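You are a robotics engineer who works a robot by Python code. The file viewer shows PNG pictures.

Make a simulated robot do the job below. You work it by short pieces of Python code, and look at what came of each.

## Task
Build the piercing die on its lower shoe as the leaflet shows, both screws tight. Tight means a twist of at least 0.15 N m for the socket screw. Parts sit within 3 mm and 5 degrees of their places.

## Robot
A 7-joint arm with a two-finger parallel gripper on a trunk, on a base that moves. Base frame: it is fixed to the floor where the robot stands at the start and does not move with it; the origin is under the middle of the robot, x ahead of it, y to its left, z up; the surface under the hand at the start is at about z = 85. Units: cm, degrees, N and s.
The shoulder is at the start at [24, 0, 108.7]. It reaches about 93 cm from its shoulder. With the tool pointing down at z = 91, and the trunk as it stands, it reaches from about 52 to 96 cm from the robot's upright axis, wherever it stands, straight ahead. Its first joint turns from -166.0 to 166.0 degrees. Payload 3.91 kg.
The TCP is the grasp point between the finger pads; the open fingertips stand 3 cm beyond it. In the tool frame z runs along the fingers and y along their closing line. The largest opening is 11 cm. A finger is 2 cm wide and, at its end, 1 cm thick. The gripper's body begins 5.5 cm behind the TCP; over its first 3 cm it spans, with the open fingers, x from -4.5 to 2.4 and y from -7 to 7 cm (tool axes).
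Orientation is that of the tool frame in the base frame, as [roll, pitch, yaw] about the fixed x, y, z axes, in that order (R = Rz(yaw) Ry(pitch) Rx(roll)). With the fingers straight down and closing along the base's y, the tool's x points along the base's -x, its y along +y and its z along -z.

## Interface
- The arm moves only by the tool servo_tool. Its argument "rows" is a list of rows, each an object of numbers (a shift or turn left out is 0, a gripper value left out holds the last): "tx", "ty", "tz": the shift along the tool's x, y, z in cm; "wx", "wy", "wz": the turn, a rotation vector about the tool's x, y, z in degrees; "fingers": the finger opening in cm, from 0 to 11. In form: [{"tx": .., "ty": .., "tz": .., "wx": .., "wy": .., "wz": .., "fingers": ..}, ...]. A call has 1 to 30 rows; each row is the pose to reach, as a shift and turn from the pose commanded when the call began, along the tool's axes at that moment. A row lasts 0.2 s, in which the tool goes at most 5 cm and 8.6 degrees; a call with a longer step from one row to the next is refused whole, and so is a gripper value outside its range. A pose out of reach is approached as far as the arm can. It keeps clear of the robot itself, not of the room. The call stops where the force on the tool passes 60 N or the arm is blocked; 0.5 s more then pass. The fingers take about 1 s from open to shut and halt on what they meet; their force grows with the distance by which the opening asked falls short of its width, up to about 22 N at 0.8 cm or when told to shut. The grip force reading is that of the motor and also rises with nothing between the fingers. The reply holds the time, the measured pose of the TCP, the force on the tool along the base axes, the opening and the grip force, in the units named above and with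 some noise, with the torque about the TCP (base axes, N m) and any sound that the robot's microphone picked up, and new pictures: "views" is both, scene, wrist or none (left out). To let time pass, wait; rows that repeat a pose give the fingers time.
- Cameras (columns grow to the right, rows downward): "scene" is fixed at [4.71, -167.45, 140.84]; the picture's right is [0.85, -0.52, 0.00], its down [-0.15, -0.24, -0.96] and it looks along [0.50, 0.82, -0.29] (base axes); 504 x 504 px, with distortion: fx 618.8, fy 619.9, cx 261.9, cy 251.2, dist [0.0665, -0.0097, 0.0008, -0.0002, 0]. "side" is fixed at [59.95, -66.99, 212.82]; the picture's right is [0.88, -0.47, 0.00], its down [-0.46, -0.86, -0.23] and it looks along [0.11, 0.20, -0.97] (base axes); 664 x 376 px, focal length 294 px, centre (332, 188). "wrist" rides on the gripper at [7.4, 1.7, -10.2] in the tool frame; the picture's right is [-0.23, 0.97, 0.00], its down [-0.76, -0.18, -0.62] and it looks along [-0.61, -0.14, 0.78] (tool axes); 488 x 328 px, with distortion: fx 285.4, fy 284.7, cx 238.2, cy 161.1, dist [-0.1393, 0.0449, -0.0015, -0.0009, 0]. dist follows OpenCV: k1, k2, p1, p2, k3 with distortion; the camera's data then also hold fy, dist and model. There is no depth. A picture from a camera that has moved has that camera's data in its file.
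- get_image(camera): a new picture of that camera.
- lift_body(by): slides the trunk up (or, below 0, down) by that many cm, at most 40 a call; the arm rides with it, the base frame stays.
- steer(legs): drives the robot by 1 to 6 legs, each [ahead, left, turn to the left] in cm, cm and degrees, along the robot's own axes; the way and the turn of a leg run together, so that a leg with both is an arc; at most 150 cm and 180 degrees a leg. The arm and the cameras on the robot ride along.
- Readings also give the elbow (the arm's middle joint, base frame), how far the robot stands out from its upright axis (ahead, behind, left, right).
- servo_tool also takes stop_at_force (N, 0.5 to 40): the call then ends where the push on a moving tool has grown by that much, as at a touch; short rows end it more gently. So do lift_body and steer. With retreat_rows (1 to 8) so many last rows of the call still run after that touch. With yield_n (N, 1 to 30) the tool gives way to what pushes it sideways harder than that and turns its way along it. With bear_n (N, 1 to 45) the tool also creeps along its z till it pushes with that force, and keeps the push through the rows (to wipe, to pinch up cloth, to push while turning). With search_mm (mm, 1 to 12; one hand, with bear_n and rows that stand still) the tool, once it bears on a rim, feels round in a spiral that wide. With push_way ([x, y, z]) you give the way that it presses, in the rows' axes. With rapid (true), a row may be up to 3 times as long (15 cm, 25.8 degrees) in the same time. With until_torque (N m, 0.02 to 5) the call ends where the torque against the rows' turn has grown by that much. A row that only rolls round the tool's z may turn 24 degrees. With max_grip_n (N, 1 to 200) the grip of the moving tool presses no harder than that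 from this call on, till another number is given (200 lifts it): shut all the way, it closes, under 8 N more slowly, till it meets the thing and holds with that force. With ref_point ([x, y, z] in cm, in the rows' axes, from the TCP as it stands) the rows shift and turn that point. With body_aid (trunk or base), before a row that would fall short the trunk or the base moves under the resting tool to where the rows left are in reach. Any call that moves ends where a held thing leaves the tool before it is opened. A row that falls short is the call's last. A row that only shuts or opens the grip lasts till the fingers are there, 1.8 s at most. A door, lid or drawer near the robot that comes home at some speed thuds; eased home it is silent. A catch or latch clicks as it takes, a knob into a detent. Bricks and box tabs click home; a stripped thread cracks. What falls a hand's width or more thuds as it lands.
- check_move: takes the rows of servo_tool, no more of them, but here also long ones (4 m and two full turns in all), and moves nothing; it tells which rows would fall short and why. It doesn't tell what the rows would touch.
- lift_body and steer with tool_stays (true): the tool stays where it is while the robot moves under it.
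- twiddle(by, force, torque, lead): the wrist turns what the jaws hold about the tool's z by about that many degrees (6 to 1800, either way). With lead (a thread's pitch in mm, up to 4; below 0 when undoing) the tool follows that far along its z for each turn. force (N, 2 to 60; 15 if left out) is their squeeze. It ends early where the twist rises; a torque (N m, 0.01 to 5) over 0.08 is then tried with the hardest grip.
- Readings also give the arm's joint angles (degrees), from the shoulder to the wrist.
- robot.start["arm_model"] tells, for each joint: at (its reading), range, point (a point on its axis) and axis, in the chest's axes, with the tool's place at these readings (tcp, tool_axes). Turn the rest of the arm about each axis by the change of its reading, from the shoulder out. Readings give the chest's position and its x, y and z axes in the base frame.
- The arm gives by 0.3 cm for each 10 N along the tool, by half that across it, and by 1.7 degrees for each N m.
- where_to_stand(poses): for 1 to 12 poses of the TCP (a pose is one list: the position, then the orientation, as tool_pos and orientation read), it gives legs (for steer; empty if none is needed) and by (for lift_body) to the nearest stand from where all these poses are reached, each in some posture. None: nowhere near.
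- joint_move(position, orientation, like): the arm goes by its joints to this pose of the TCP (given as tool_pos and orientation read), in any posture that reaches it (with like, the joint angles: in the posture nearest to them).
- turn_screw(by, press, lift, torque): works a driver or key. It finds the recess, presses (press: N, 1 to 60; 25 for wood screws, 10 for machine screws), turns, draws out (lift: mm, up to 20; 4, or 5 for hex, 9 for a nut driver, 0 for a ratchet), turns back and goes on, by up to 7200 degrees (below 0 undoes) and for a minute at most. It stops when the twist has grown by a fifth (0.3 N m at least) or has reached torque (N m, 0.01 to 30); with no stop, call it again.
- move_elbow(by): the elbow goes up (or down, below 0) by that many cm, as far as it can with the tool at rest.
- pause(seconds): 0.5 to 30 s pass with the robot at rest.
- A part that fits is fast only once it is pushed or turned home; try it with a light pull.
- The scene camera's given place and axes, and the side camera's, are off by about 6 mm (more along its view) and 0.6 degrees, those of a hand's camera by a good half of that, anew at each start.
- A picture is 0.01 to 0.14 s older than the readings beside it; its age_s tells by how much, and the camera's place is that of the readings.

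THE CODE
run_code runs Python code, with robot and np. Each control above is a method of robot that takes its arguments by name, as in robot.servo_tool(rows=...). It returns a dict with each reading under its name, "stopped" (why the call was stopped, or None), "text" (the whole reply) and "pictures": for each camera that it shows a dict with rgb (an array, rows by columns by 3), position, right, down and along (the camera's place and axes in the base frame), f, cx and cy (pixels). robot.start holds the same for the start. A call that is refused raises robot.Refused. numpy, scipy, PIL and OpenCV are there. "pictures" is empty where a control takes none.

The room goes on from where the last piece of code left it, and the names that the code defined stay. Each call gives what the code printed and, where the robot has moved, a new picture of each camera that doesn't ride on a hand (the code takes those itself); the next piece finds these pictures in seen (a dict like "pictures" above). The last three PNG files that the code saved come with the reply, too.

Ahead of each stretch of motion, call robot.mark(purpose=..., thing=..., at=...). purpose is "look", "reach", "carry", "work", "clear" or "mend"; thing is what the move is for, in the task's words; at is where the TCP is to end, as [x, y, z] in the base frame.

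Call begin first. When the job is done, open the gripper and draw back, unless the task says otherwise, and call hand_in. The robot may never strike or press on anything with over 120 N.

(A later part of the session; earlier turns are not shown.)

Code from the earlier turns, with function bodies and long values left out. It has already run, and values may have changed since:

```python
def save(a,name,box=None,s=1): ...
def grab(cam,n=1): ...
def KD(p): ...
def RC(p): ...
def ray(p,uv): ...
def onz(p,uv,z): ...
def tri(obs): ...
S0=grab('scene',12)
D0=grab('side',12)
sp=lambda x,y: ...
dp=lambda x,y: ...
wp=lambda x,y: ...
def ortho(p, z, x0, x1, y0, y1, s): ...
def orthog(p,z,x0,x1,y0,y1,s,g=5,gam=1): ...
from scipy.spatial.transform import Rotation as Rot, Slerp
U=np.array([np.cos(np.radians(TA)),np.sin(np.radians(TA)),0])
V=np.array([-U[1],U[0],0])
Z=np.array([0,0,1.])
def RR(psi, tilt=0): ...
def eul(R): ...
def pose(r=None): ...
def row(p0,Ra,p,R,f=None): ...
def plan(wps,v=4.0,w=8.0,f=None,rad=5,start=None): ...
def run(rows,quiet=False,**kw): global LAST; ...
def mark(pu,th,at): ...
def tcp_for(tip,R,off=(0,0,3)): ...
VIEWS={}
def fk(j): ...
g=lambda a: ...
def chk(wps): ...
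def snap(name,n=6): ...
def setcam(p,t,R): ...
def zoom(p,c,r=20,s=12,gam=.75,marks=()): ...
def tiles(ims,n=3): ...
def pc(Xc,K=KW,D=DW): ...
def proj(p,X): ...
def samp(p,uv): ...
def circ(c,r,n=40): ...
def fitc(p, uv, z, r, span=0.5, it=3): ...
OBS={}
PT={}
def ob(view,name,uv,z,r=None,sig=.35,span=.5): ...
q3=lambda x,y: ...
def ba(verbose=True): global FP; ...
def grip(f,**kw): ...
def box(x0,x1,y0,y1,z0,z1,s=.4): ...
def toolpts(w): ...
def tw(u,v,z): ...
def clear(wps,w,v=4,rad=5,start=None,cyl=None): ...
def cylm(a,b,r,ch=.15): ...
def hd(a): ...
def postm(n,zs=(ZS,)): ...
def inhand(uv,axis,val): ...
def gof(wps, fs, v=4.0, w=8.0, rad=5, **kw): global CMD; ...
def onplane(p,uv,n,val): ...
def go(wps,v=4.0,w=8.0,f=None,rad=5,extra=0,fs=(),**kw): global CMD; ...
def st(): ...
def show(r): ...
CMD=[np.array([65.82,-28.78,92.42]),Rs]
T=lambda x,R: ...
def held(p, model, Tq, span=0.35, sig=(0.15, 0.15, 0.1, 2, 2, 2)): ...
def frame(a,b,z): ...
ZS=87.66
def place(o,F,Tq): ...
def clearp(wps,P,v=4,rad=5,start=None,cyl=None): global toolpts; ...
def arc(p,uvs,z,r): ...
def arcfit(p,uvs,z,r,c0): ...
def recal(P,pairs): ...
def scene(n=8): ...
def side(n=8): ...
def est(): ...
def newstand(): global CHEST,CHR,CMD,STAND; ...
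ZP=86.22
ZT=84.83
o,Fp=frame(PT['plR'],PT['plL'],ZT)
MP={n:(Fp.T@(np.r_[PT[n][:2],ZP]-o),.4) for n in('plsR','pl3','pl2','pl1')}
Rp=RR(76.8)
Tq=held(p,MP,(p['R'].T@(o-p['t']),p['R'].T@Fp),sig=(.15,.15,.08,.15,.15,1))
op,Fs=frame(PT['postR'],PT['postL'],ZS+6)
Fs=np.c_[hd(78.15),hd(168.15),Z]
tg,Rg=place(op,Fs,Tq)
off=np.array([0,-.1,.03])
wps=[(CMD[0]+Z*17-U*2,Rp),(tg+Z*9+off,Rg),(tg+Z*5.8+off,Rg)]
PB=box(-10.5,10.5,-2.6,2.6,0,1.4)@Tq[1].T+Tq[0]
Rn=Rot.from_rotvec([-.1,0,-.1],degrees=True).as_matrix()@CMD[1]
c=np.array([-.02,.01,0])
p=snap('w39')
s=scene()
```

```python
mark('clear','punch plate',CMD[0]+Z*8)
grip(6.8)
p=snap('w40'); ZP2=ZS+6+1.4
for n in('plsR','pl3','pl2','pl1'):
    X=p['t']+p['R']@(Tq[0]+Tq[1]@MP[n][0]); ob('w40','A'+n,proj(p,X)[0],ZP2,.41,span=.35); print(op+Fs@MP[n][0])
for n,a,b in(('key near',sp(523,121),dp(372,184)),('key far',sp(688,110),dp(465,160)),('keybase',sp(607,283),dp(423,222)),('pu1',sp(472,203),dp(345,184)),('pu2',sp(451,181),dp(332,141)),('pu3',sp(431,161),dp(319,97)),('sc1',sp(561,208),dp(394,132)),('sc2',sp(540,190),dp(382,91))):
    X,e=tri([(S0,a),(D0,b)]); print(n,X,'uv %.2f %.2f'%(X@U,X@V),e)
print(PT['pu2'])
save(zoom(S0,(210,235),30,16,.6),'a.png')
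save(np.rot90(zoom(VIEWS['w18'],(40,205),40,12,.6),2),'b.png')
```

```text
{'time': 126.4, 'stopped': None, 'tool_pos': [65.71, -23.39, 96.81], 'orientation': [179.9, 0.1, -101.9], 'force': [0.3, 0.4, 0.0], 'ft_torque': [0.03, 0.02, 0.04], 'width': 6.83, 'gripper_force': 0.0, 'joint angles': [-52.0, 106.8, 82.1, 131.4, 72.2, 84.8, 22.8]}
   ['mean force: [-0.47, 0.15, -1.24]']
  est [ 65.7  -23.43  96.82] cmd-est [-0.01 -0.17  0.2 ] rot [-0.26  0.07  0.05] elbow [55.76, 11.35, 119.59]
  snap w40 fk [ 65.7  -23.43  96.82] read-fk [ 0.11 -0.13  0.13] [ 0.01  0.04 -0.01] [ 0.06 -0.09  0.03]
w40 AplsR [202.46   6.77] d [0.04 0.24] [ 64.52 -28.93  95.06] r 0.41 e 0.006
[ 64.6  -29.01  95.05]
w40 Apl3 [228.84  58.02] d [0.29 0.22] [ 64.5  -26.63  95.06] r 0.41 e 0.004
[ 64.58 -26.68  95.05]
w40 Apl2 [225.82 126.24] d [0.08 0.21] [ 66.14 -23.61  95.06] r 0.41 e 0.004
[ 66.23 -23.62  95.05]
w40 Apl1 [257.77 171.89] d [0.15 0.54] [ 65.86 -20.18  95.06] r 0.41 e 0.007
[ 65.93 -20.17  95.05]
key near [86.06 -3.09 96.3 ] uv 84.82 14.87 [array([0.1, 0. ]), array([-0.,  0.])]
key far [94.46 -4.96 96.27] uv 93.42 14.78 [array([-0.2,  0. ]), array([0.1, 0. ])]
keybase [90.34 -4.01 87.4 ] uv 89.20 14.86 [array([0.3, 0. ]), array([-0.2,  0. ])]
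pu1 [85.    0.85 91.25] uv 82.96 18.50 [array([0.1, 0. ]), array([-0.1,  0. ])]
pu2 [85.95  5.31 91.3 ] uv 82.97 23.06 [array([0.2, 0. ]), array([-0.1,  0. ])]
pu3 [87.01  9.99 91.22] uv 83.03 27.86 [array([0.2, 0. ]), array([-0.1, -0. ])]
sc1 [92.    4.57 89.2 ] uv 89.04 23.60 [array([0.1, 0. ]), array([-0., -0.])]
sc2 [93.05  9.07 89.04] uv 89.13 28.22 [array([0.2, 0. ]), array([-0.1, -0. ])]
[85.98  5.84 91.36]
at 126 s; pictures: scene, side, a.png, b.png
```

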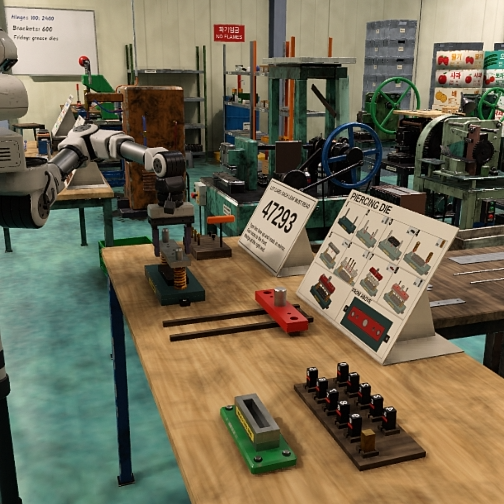

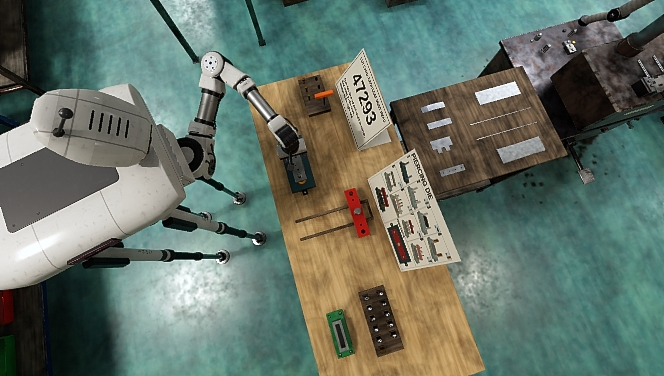

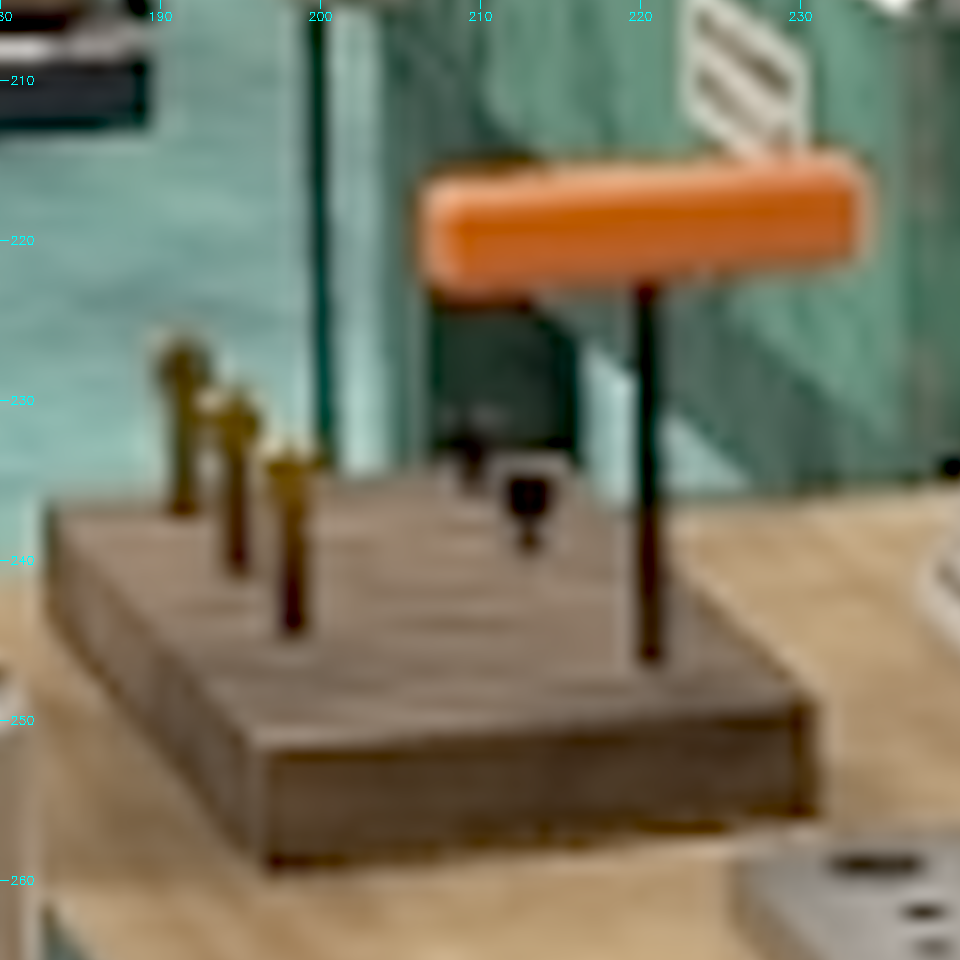

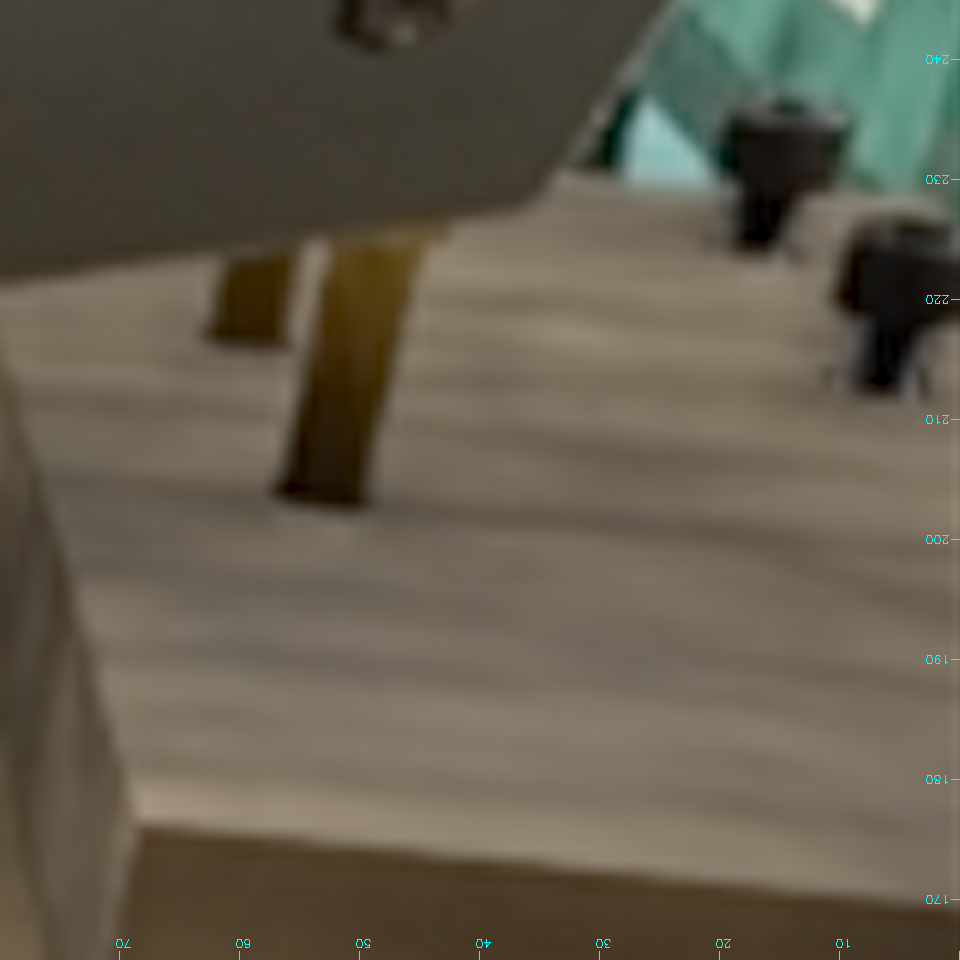

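```python
CYL={'postL':(PT['postL'].copy(),1,98.45),'postR':(PT['postR'].copy(),.9,97.85)}
for i,u in enumerate(np.linspace(85.5,92.7,5)): CYL['key%d'%i]=(tw(u,14.8,0),1.3,97.6)
Rk=RR(78); pu=tw(82.95,19.0,91.3); off=np.array([0,-.12,.1])
wps=[(CMD[0]+Z*10,Rk),(pu+Z*14+V*.5,Rk),(pu+Z*5+off,Rk)]
chk(wps+[(pu+Z*1.5,Rk)])
if clear(wps,5,3.5,4)>1:
    mark('reach','punch',pu+Z*1.7)
    go(wps,v=3.5,rad=4,fs=[(.25,3)])
    p=snap('w41')
    save(255*(p['rgb']/255)**.7,'b.png',(0,0,488,240),3)
    save(zoom(p,(240,110),60,9,.7,marks=[proj(p,circ(pu,.6)),proj(p,circ(pu-Z*3.9,.4))]),'a.png')
```

```text
every row is in reach
clear {('f', 'key0'): 1.68, ('f', 'key1'): 1.69, ('f', 'key2'): 2.25, ('f', 'key3'): 3.47}
{'time': 130.0, 'stopped': None, 'tool_pos': [85.19, 1.28, 96.28], 'orientation': [-180.0, 0.0, -102.0], 'force': [-0.1, -0.7, -0.2], 'ft_torque': [0.02, 0.0, 0.0], 'width': 2.97, 'gripper_force': 0.2, 'joint angles': [-61.0, 96.9, 85.3, 90.3, 83.1, 94.6, 72.7]}
  est [85.14  1.29 96.21] cmd-est [-0.05 -0.07  0.19] rot [-0.01  0.03 -0.  ] elbow [52.24, 15.49, 113.55]
  snap w41 fk [85.14  1.29 96.21] read-fk [-0.08 -0.1   0.05] [ 0.05 -0.01  0.07] [-0.01  0.08 -0.05]
at 130 s; pictures: scene, side, b.png, a.png
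```

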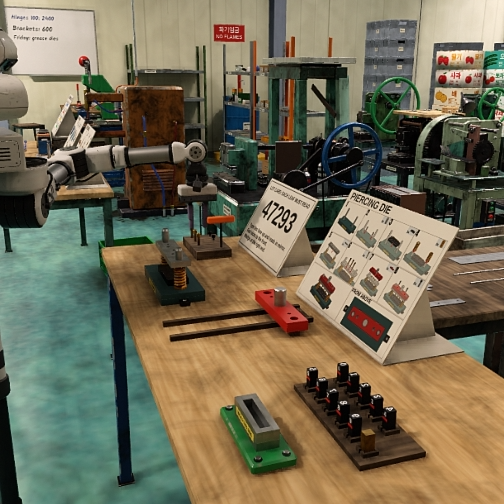

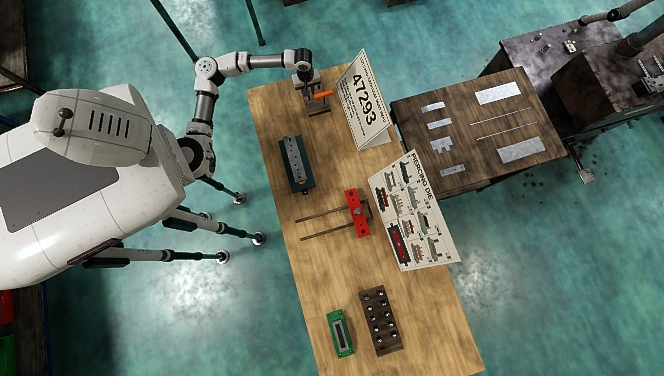

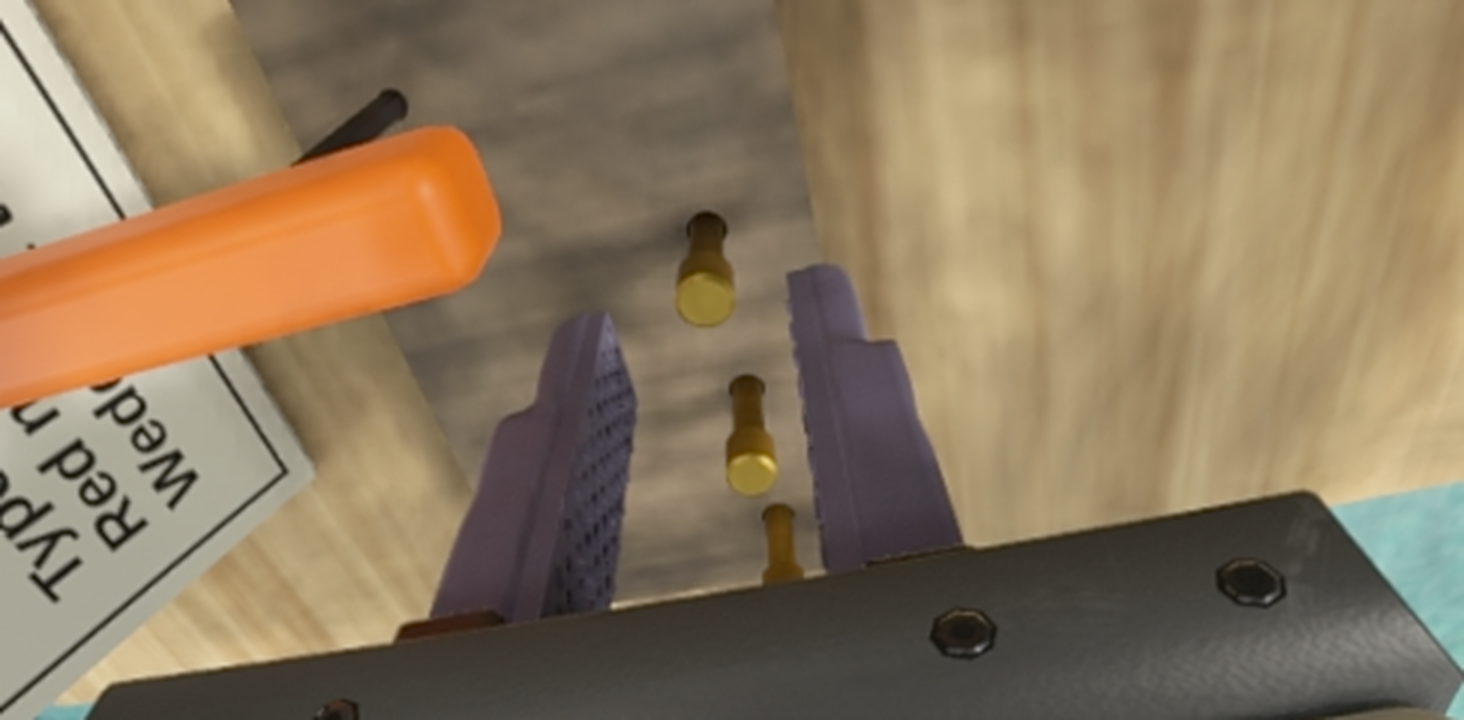

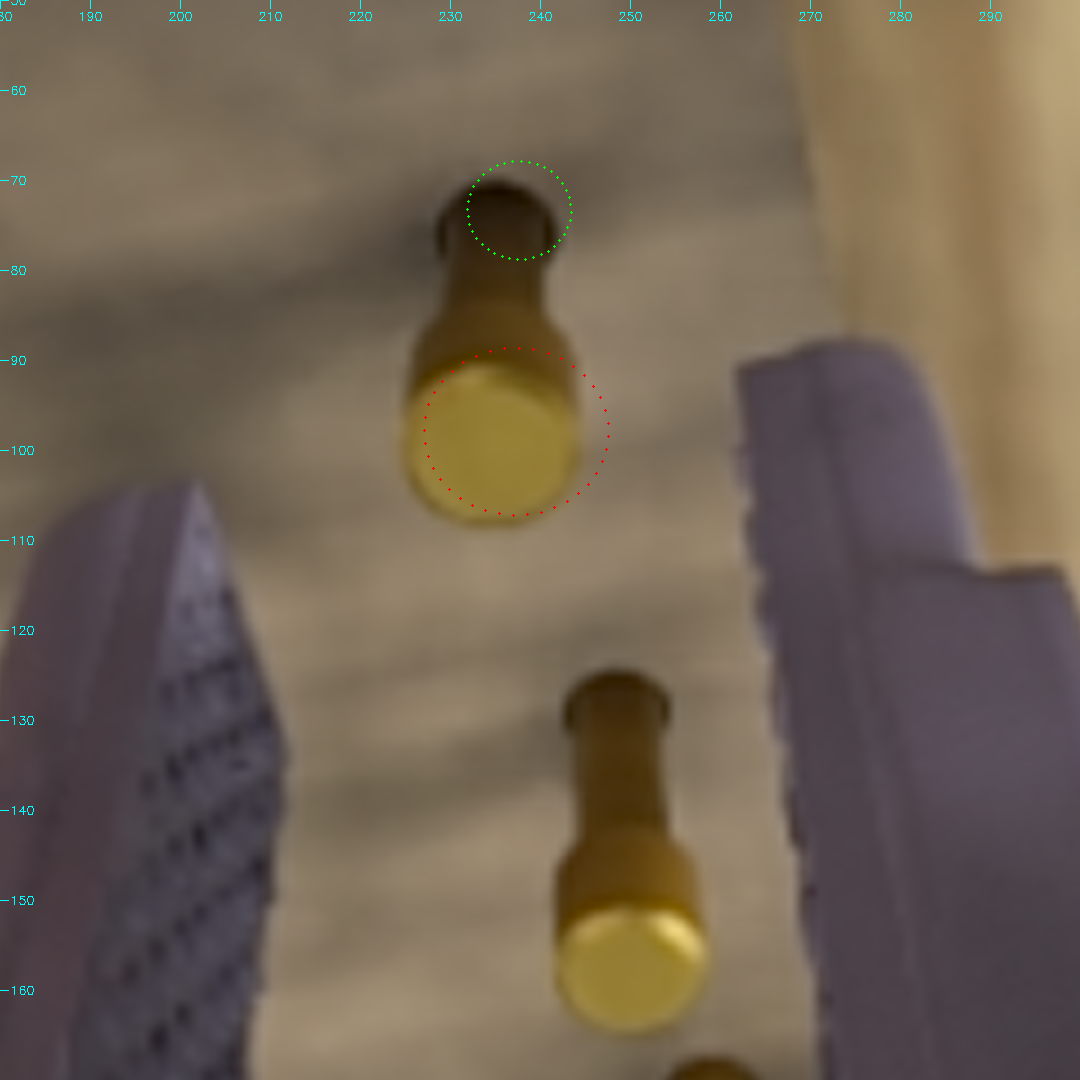

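```python
ob('w41','pu1',(234.6,99.9),91.3); ob('w41','pu2',(250.1,158.3),91.3)
ob('w41','pb1',(235.2,76.4),87.4); ob('w41','pb2',(248.4,129),87.4); ob('w41','pb3',(259,171.3),87.4)
ob('w18','pb1',(53.2,203.8),87.4); ob('w18','pb2',(59.4,217),87.4); ob('w1','pb2',q3(1254,319),87.4); ob('w1','pb3',q3(1318,320),87.4); ob('w1','pu3',q3(1350,346),91.3)
ob('w41','kb',q3(392,104),87.4); ob('w0','kb',wp(1040,640),87.4)
ba(['pu1','pu2','pb1','pb2','pb3','kb'])
p=VIEWS['w41']; pu=PT['pu1'].copy(); off=(CMD[0]-p['t'])*[1,1,.4]
go([(pu+Z*1.45+off,Rk)],v=1.4,f=2.4)
grip(0,max_grip_n=14)
p=snap('w42'); print(p['R'].T@(pu-p['t']))
save(zoom(p,(238,110),45,11,.7,marks=[proj(p,circ(pu,.57)),proj(p,circ(PT['pb1'],.46))]),'a.png')
```

```text
he [-0.21  0.19 -0.23  0.01  0.14  0.15] sd [0.03 0.02 0.05 0.07 0.06 0.05] fing [-0.04  0.06  0.    0.03] stands [ 0.05 -0.    0.01 -0.01  0.   -0.01 -0.03 -0.    0.  ]
rms 0.15756262602357055 fing res [ 0.05  0.11  0.07 -0.12 -0.09  0.02  0.02 -0.74 -0.   -0.09  0.14  0.49 -0.24  0.08  0.12 -0.14 -0.13  0.39  0.28  0.02]
w35 [-0.03 -0.01 -0.   -0.    0.01 -0.  ]
w40 [ 0. -0.  0.  0. -0.  0.]
w41 [-0.02  0.02  0.    0.01  0.01  0.01]
pu2 [86.21  5.94 91.1 ] uv 83.09 23.73 sd [0.1  0.13 0.17]
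pu1 [85.29  1.52 91.03] uv 83.11 19.22 sd [0.09 0.11 0.21]
pb1 [85.26  1.46 87.51] uv 83.09 19.15 sd [0.07 0.08 0.11]
pb2 [86.17  5.8  87.54] uv 83.08 23.59 sd [0.08 0.1  0.12]
pb3 [87.16 10.36 87.35] uv 83.10 28.25 sd [0.13 0.23 0.29]
kb [90.11 -4.19 87.66] uv 89.01 14.64 sd [0.18 0.08 0.35]
{'time': 131.3, 'stopped': None, 'tool_pos': [85.43, 1.61, 92.48], 'orientation': [-180.0, 0.0, -102.0], 'force': [0.5, 0.2, 0.6], 'ft_torque': [-0.01, 0.01, 0.01], 'width': 2.43, 'gripper_force': 0.2, 'joint angles': [-61.0, 94.2, 88.2, 90.4, 85.8, 91.8, 73.0]}
  est [85.4   1.61 92.39] cmd-est [-0.11 -0.18  0.16] rot [-0.02 -0.02 -0.02] elbow [52.31, 15.97, 111.39]
{'time': 132.4, 'stopped': None, 'tool_pos': [85.39, 1.61, 92.47], 'orientation': [179.9, 0.0, -102.0], 'force': [-1.5, -0.2, 0.5], 'ft_torque': [0.0, 0.0, -0.02], 'width': 1.07, 'gripper_force': 13.4, 'joint angles': [-61.0, 94.2, 88.2, 90.4, 85.7, 91.9, 73.0]}
   ['mean force: [-0.56, -0.2, 0.09]']
  est [85.36  1.6  92.39] cmd-est [-0.07 -0.17  0.17] rot [ 0.   -0.14 -0.02] elbow [52.31, 15.97, 111.39]
  snap w42 fk [85.36  1.6  92.39] read-fk [-0.09  0.02 -0.02] [0.03 0.01 0.08] [ 0.05 -0.03  0.04]
[0.09 0.05 1.36]
at 132 s; pictures: scene, side, a.png
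```

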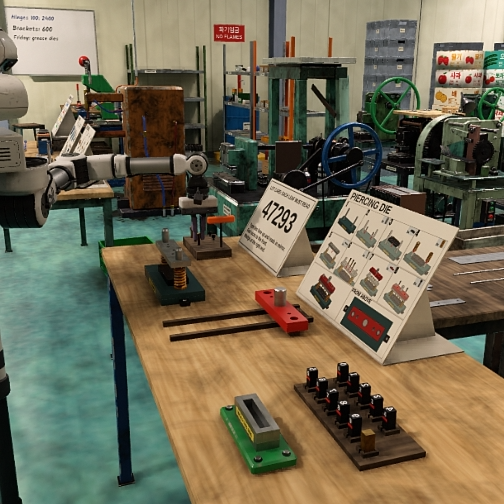

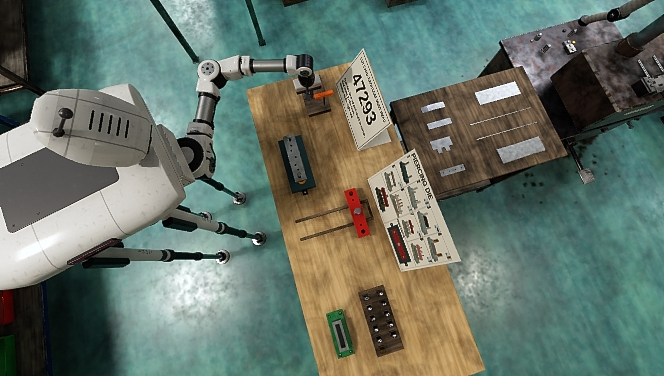

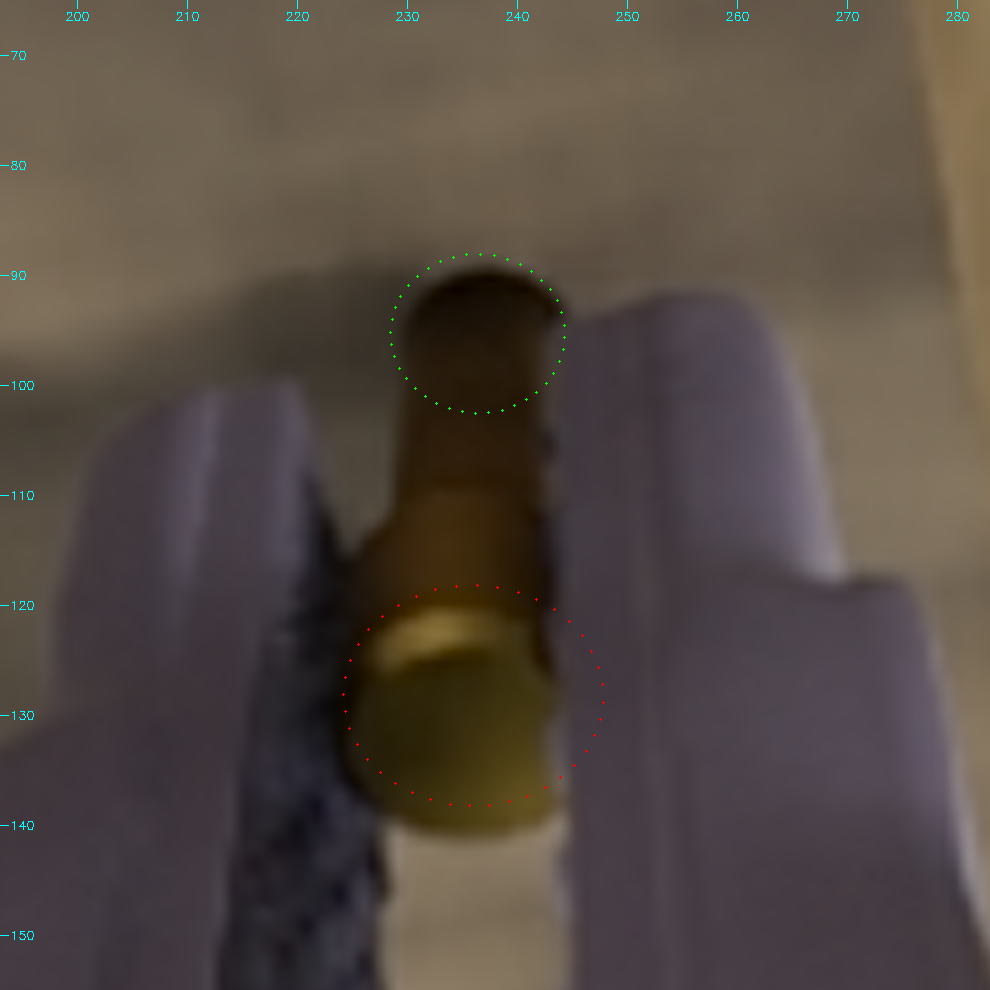

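```python
ob('w42','pb1',(237,97.1),87.5)
HP={n:np.r_[((PT['A'+n]+op+Fs@MP[n][0])/2)[:2],ZP2] for n in MP}; print(HP)
off=np.array([-.02,-.12,.12]); tip=np.array([0,0,7.5])
tg=tcp_for(HP['pl1'],Rk,tip)
wps=[(CMD[0]+Z*16,Rk),(tg+Z*6+off,Rk),(tg+Z*1.0+off,Rk)]
PS=np.vstack([circ([0,0,z],.4,8) for z in np.arange(2,7.6,.5)])
if clearp(wps,PS,3.2,4)>.7:
    mark('carry','punch',tg-Z*4)
    go(wps,v=3.2,rad=4)
    p=snap('w43'); s=scene(12)
    ln=np.array([p['t']+p['R']@[0,0,z] for z in (3,4,5,6,7,8)])
    save(zoom(p,(238,105),45,11,.7,marks=[proj(p,circ(HP['pl1'],.41)),proj(p,ln)]),'a.png')
    save(zoom(s,proj(s,ln[2])[0],20,22,.7,marks=[proj(s,circ(HP['pl1'],.41)),proj(s,ln)]),'b.png')
    save(255*(p['rgb']/255)**.7,'c.png',(0,0,488,240),3)
```

```text
{'plsR': array([ 64.56, -28.97,  95.06]), 'pl3': array([ 64.54, -26.66,  95.06]), 'pl2': array([ 66.19, -23.62,  95.06]), 'pl1': array([ 65.89, -20.17,  95.06])}
clear {('f', 'postL'): 3.96, ('f', 'key0'): 1.93, ('f', 'key1'): 2.47, ('f', 'key2'): 3.64, ('b', 'key0'): 0.97, ('b', 'key1'): 0.98, ('b', 'key2'): 0.98, ('b', 'key3'): 1.08, ('b', 'key4'): 2.05, ('part', 'postL'): 2.83, ('part', 'key0'): 3.24}
{'time': 136.2, 'stopped': None, 'tool_pos': [65.92, -20.16, 103.46], 'orientation': [-180.0, 0.0, -102.0], 'force': [0.5, -0.7, -0.9], 'ft_torque': [-0.02, 0.0, -0.01], 'width': 1.07, 'gripper_force': 13.2, 'joint angles': [-58.6, 109.5, 72.3, 128.4, 63.9, 91.0, 29.4]}
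  est [ 65.93 -20.18 103.43] cmd-est [-0.06 -0.11  0.25] rot [-0.   -0.01 -0.05] elbow [52.12, 13.01, 121.94]
  snap w43 fk [ 65.93 -20.18 103.43] read-fk [-0.21 -0.13  0.02] [-0.01  0.02  0.03] [ 0.04 -0.01  0.04]
at 136 s; pictures: scene, side, a.png, b.png, c.png
```

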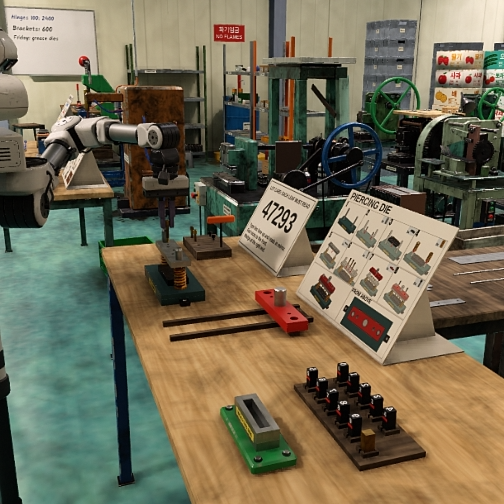

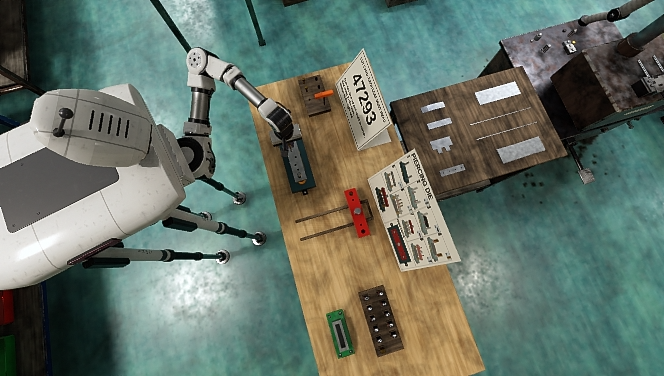

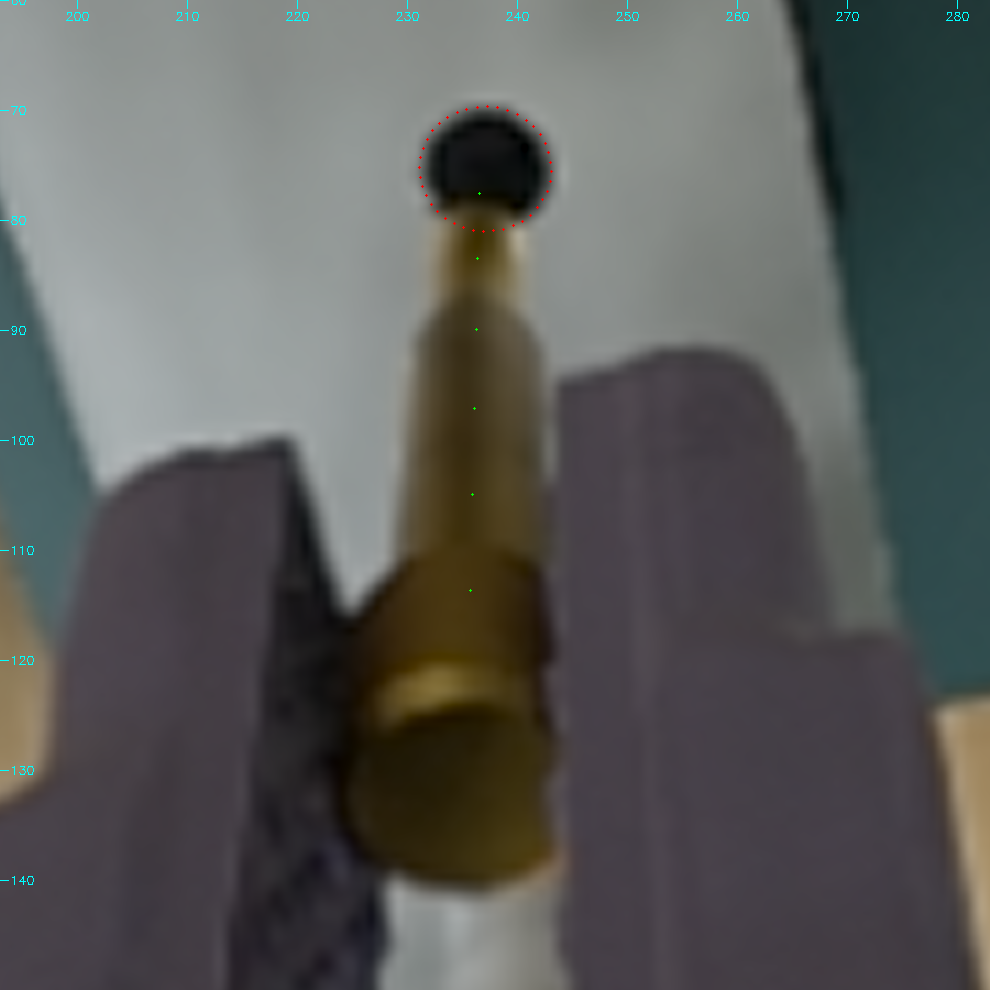

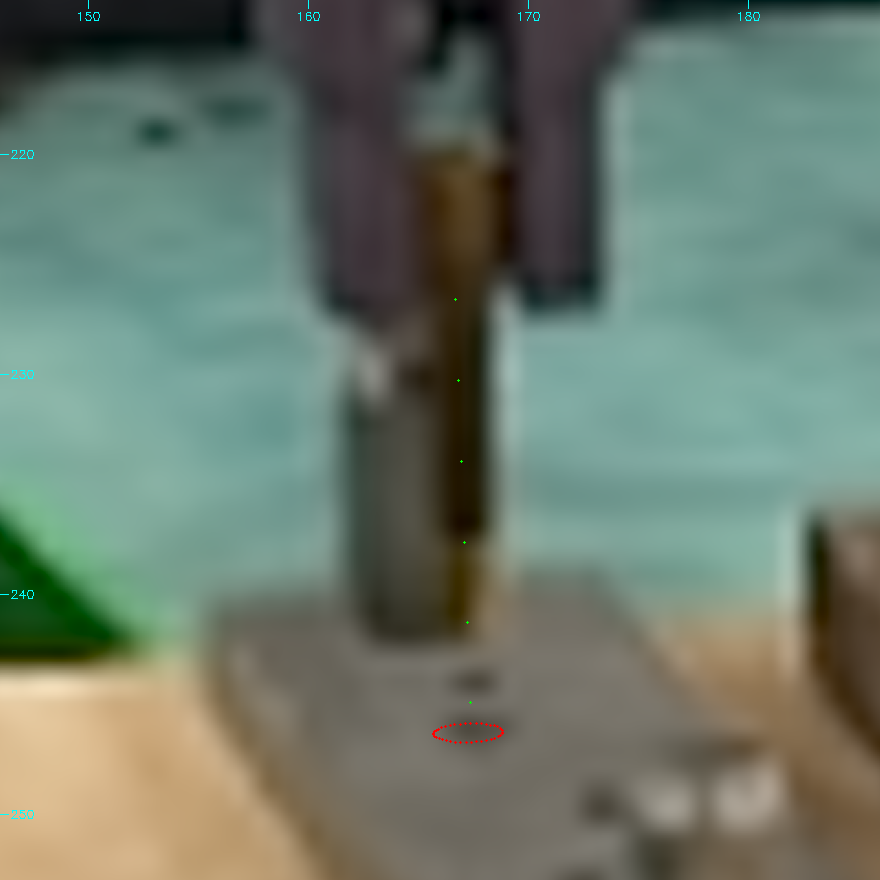

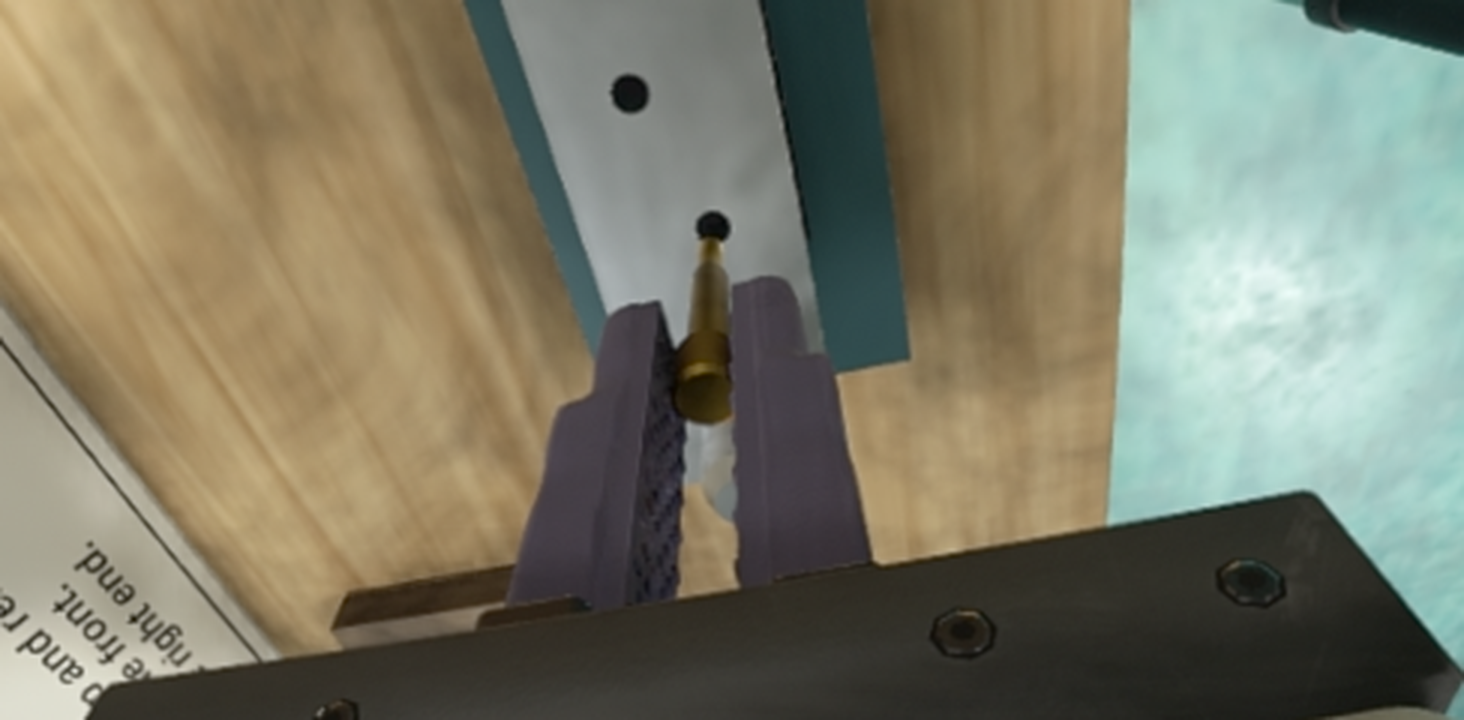

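```python
p=VIEWS['w43']; ob('w43','Apl2',q3(630,93),ZP2,.41,span=.35); ob('w43','Apl1',(237.2,75.4),ZP2,.41,span=.3); ob('w43','sFL',q3(911,358),ZS)
h=onz(p,OBS['w43','Apl1'][0],ZP2)[0]; c=(h-p['t']-p['R']@[0,0,6])*[1,1,0]; print(c)
go([(CMD[0]+c-Z*.6,Rk),(CMD[0]+c-Z*5.15,Rk)],v=.4,rad=.2,stop_at_force=5)
p=snap('w44'); print(p['t']-h)
save(zoom(p,(238,115),45,11,.7,marks=[proj(p,circ(h,.41))]),'a.png')
```

```text
w43 Apl2 [209.54  30.91] d [0.04 0.41] [ 66.2  -23.6   95.06] r 0.41 e 0.004
w43 Apl1 [237.31  75.43] d [0.11 0.03] [ 65.88 -20.16  95.06] r 0.40 e 0.010
[-0.05  0.02 -0.  ]
{'time': 139.5, 'stopped': None, 'tool_pos': [65.86, -20.19, 98.55], 'orientation': [-180.0, 0.0, -102.0], 'force': [0.9, 1.5, 0.4], 'ft_torque': [-0.02, -0.02, 0.0], 'width': 1.07, 'gripper_force': 13.9, 'joint angles': [-58.1, 106.7, 78.9, 131.8, 70.3, 86.9, 27.8]}
  est [ 65.83 -20.2   98.49] cmd-est [-0.   -0.07  0.04] rot [-0.    0.02  0.02] elbow [52.65, 13.48, 119.81]
  snap w44 fk [ 65.83 -20.2   98.49] read-fk [0.1  0.01 0.05] [0.03 0.01 0.06] [ 0.03 -0.04  0.03]
[-0.05 -0.04  3.43]
at 140 s; pictures: scene, side, a.png
```

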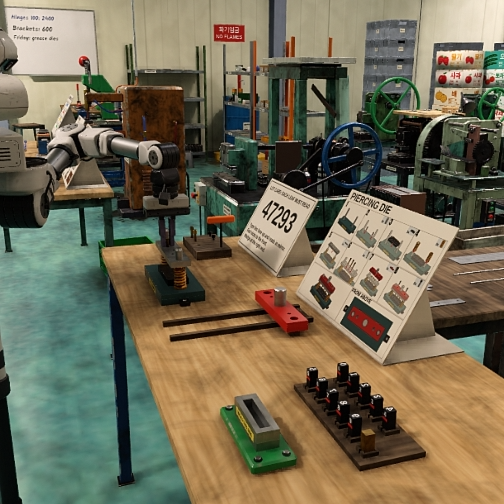

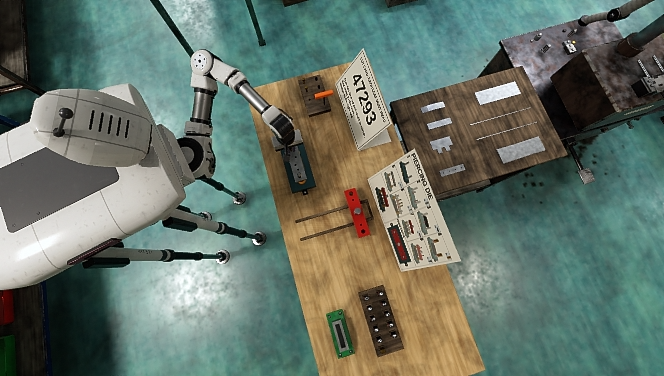

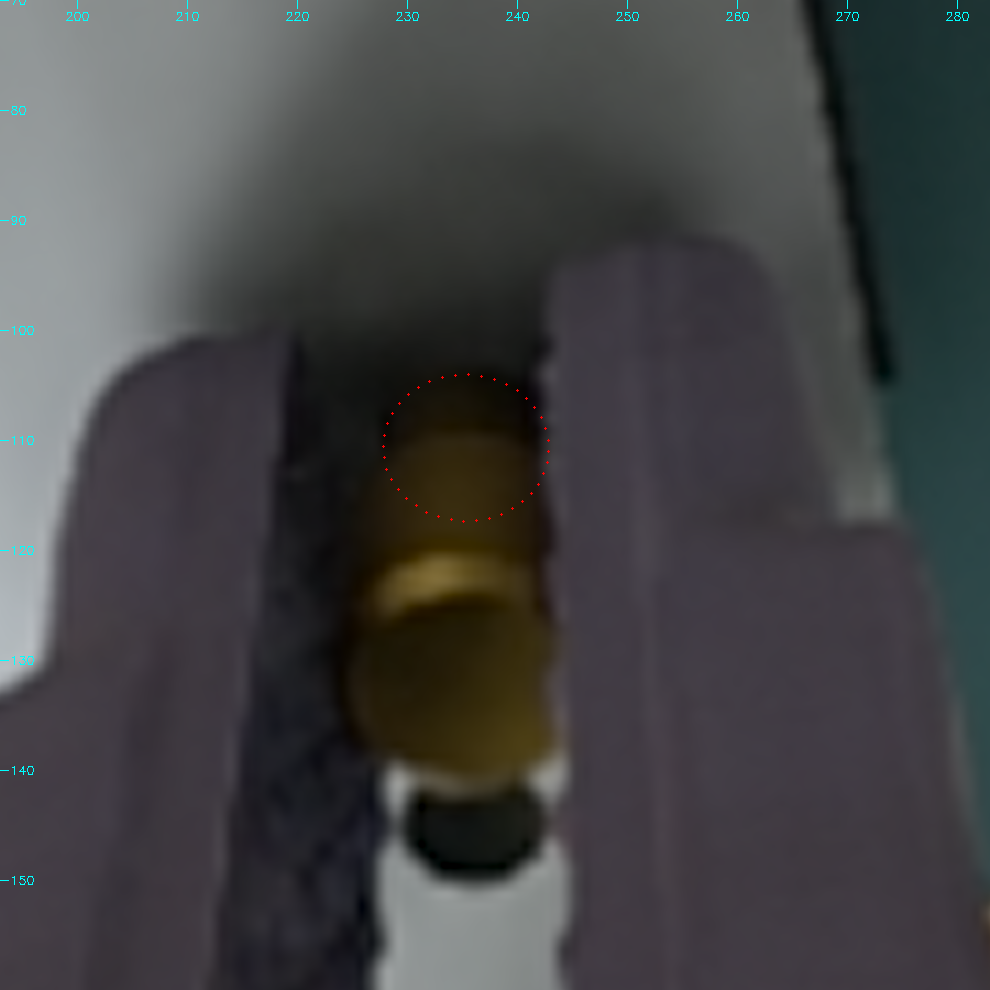

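```python
mark('clear','punch',CMD[0]+Z*6)
grip(2.6)
p=snap('w45'); A=zoom(p,(238,115),35,10,.6,marks=[proj(p,circ(h+Z*1,.55)),proj(p,circ(h,.58))])
ob('w45','AplsL',(236,144.5),ZP2,.41,span=.3)
ba(['pu2','pb1','pb2','pb3','Apl1','Apl2'])
def fetch(pu,name,gz=1.65,thing='punch'):
    off=np.array([-.09,-.16,.16])
    wps=[(np.r_[CMD[0][:2],106],Rk),(np.r_[pu[:2],104.5],Rk),(pu+Z*(gz+3)+off,Rk)]
    assert clear(wps,2.6,3.5,4)>.8
    mark('reach',thing,pu+Z*gz); go(wps,v=3.5,rad=4)
    return snap(name)
pu=np.r_[PT['pb2'][:2],91.2]
p=fetch(pu,'w46')
save(tiles([A,zoom(p,(238,95),35,10,.7,marks=[proj(p,circ(pu,.55)),proj(p,circ(PT['pb2'],.45))])],2),'a.png')
save(255*(p['rgb']/255)**.7,'c.png',(0,0,488,240),3)
```

```text
{'time': 140.3, 'stopped': None, 'tool_pos': [65.86, -20.19, 98.52], 'orientation': [179.9, 0.0, -102.0], 'force': [-0.7, -0.6, -0.9], 'ft_torque': [-0.02, 0.01, 0.07], 'width': 2.62, 'gripper_force': 0.1, 'joint angles': [-58.2, 106.7, 79.0, 131.8, 70.4, 86.9, 27.9]}
   ['mean force: [0.28, 0.28, -0.06]']
  est [ 65.85 -20.15  98.45] cmd-est [-0.02 -0.12  0.08] rot [-0.06 -0.    0.  ] elbow [52.43, 13.41, 119.97]
  snap w45 fk [ 65.85 -20.15  98.45] read-fk [ 0.08 -0.05  0.06] [ 0.01 -0.04  0.07] [-0.06 -0.02  0.01]
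w45 AplsL [236.16 145.59] d [0.16 1.09] [ 66.84 -18.    95.06] r 0.41 e 0.007
he [-0.21  0.19 -0.22  0.02  0.12  0.15] sd [0.03 0.02 0.05 0.07 0.06 0.05] fing [-0.04  0.06  0.01  0.04] stands [ 0.04 -0.01  0.01 -0.01  0.01 -0.01 -0.02  0.    0.  ]
rms 0.15815242047037134 fing res [ 0.05  0.1   0.07 -0.12 -0.08  0.03  0.02 -0.72 -0.   -0.1   0.14  0.49 -0.23  0.09  0.12 -0.15 -0.13  0.39  0.29  0.02]
w42 [ 0.01 -0.03 -0.01 -0.01 -0.    0.  ]
w43 [ 0.    0.02  0.    0.01 -0.   -0.01]
w45 [-0. -0. -0. -0. -0.  0.]
pu2 [86.21  5.96 91.11] uv 83.09 23.75 sd [0.09 0.13 0.17]
Apl2 [ 66.19 -23.55  94.93] uv 69.64 -9.28 sd [0.07 0.09 0.19]
Apl1 [ 65.88 -20.11  94.98] uv 68.62 -5.98 sd [0.07 0.11 0.17]
pb1 [85.26  1.51 87.5 ] uv 83.08 19.20 sd [0.07 0.08 0.11]
pb2 [86.17  5.83 87.54] uv 83.08 23.62 sd [0.08 0.1  0.12]
pb3 [87.16 10.37 87.36] uv 83.10 28.27 sd [0.12 0.23 0.29]
clear {('f', 'postL'): 3.3}
{'time': 143.9, 'stopped': None, 'tool_pos': [86.13, 5.62, 95.9], 'orientation': [179.9, 0.0, -102.0], 'force': [-0.9, -0.1, 0.7], 'ft_torque': [0.0, 0.03, -0.01], 'width': 2.62, 'gripper_force': 0.0, 'joint angles': [-62.0, 96.8, 86.0, 84.4, 83.7, 94.6, 79.6]}
  est [86.12  5.72 95.97] cmd-est [-0.04 -0.05  0.04] rot [-0.06 -0.   -0.05] elbow [51.63, 16.02, 113.09]
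  snap w46 fk [86.12  5.72 95.97] read-fk [-0.02 -0.08  0.01] [ 0.01 -0.1  -0.07] [ 0.12 -0.01  0.  ]
at 144 s; pictures: scene, side, a.png, c.png
```

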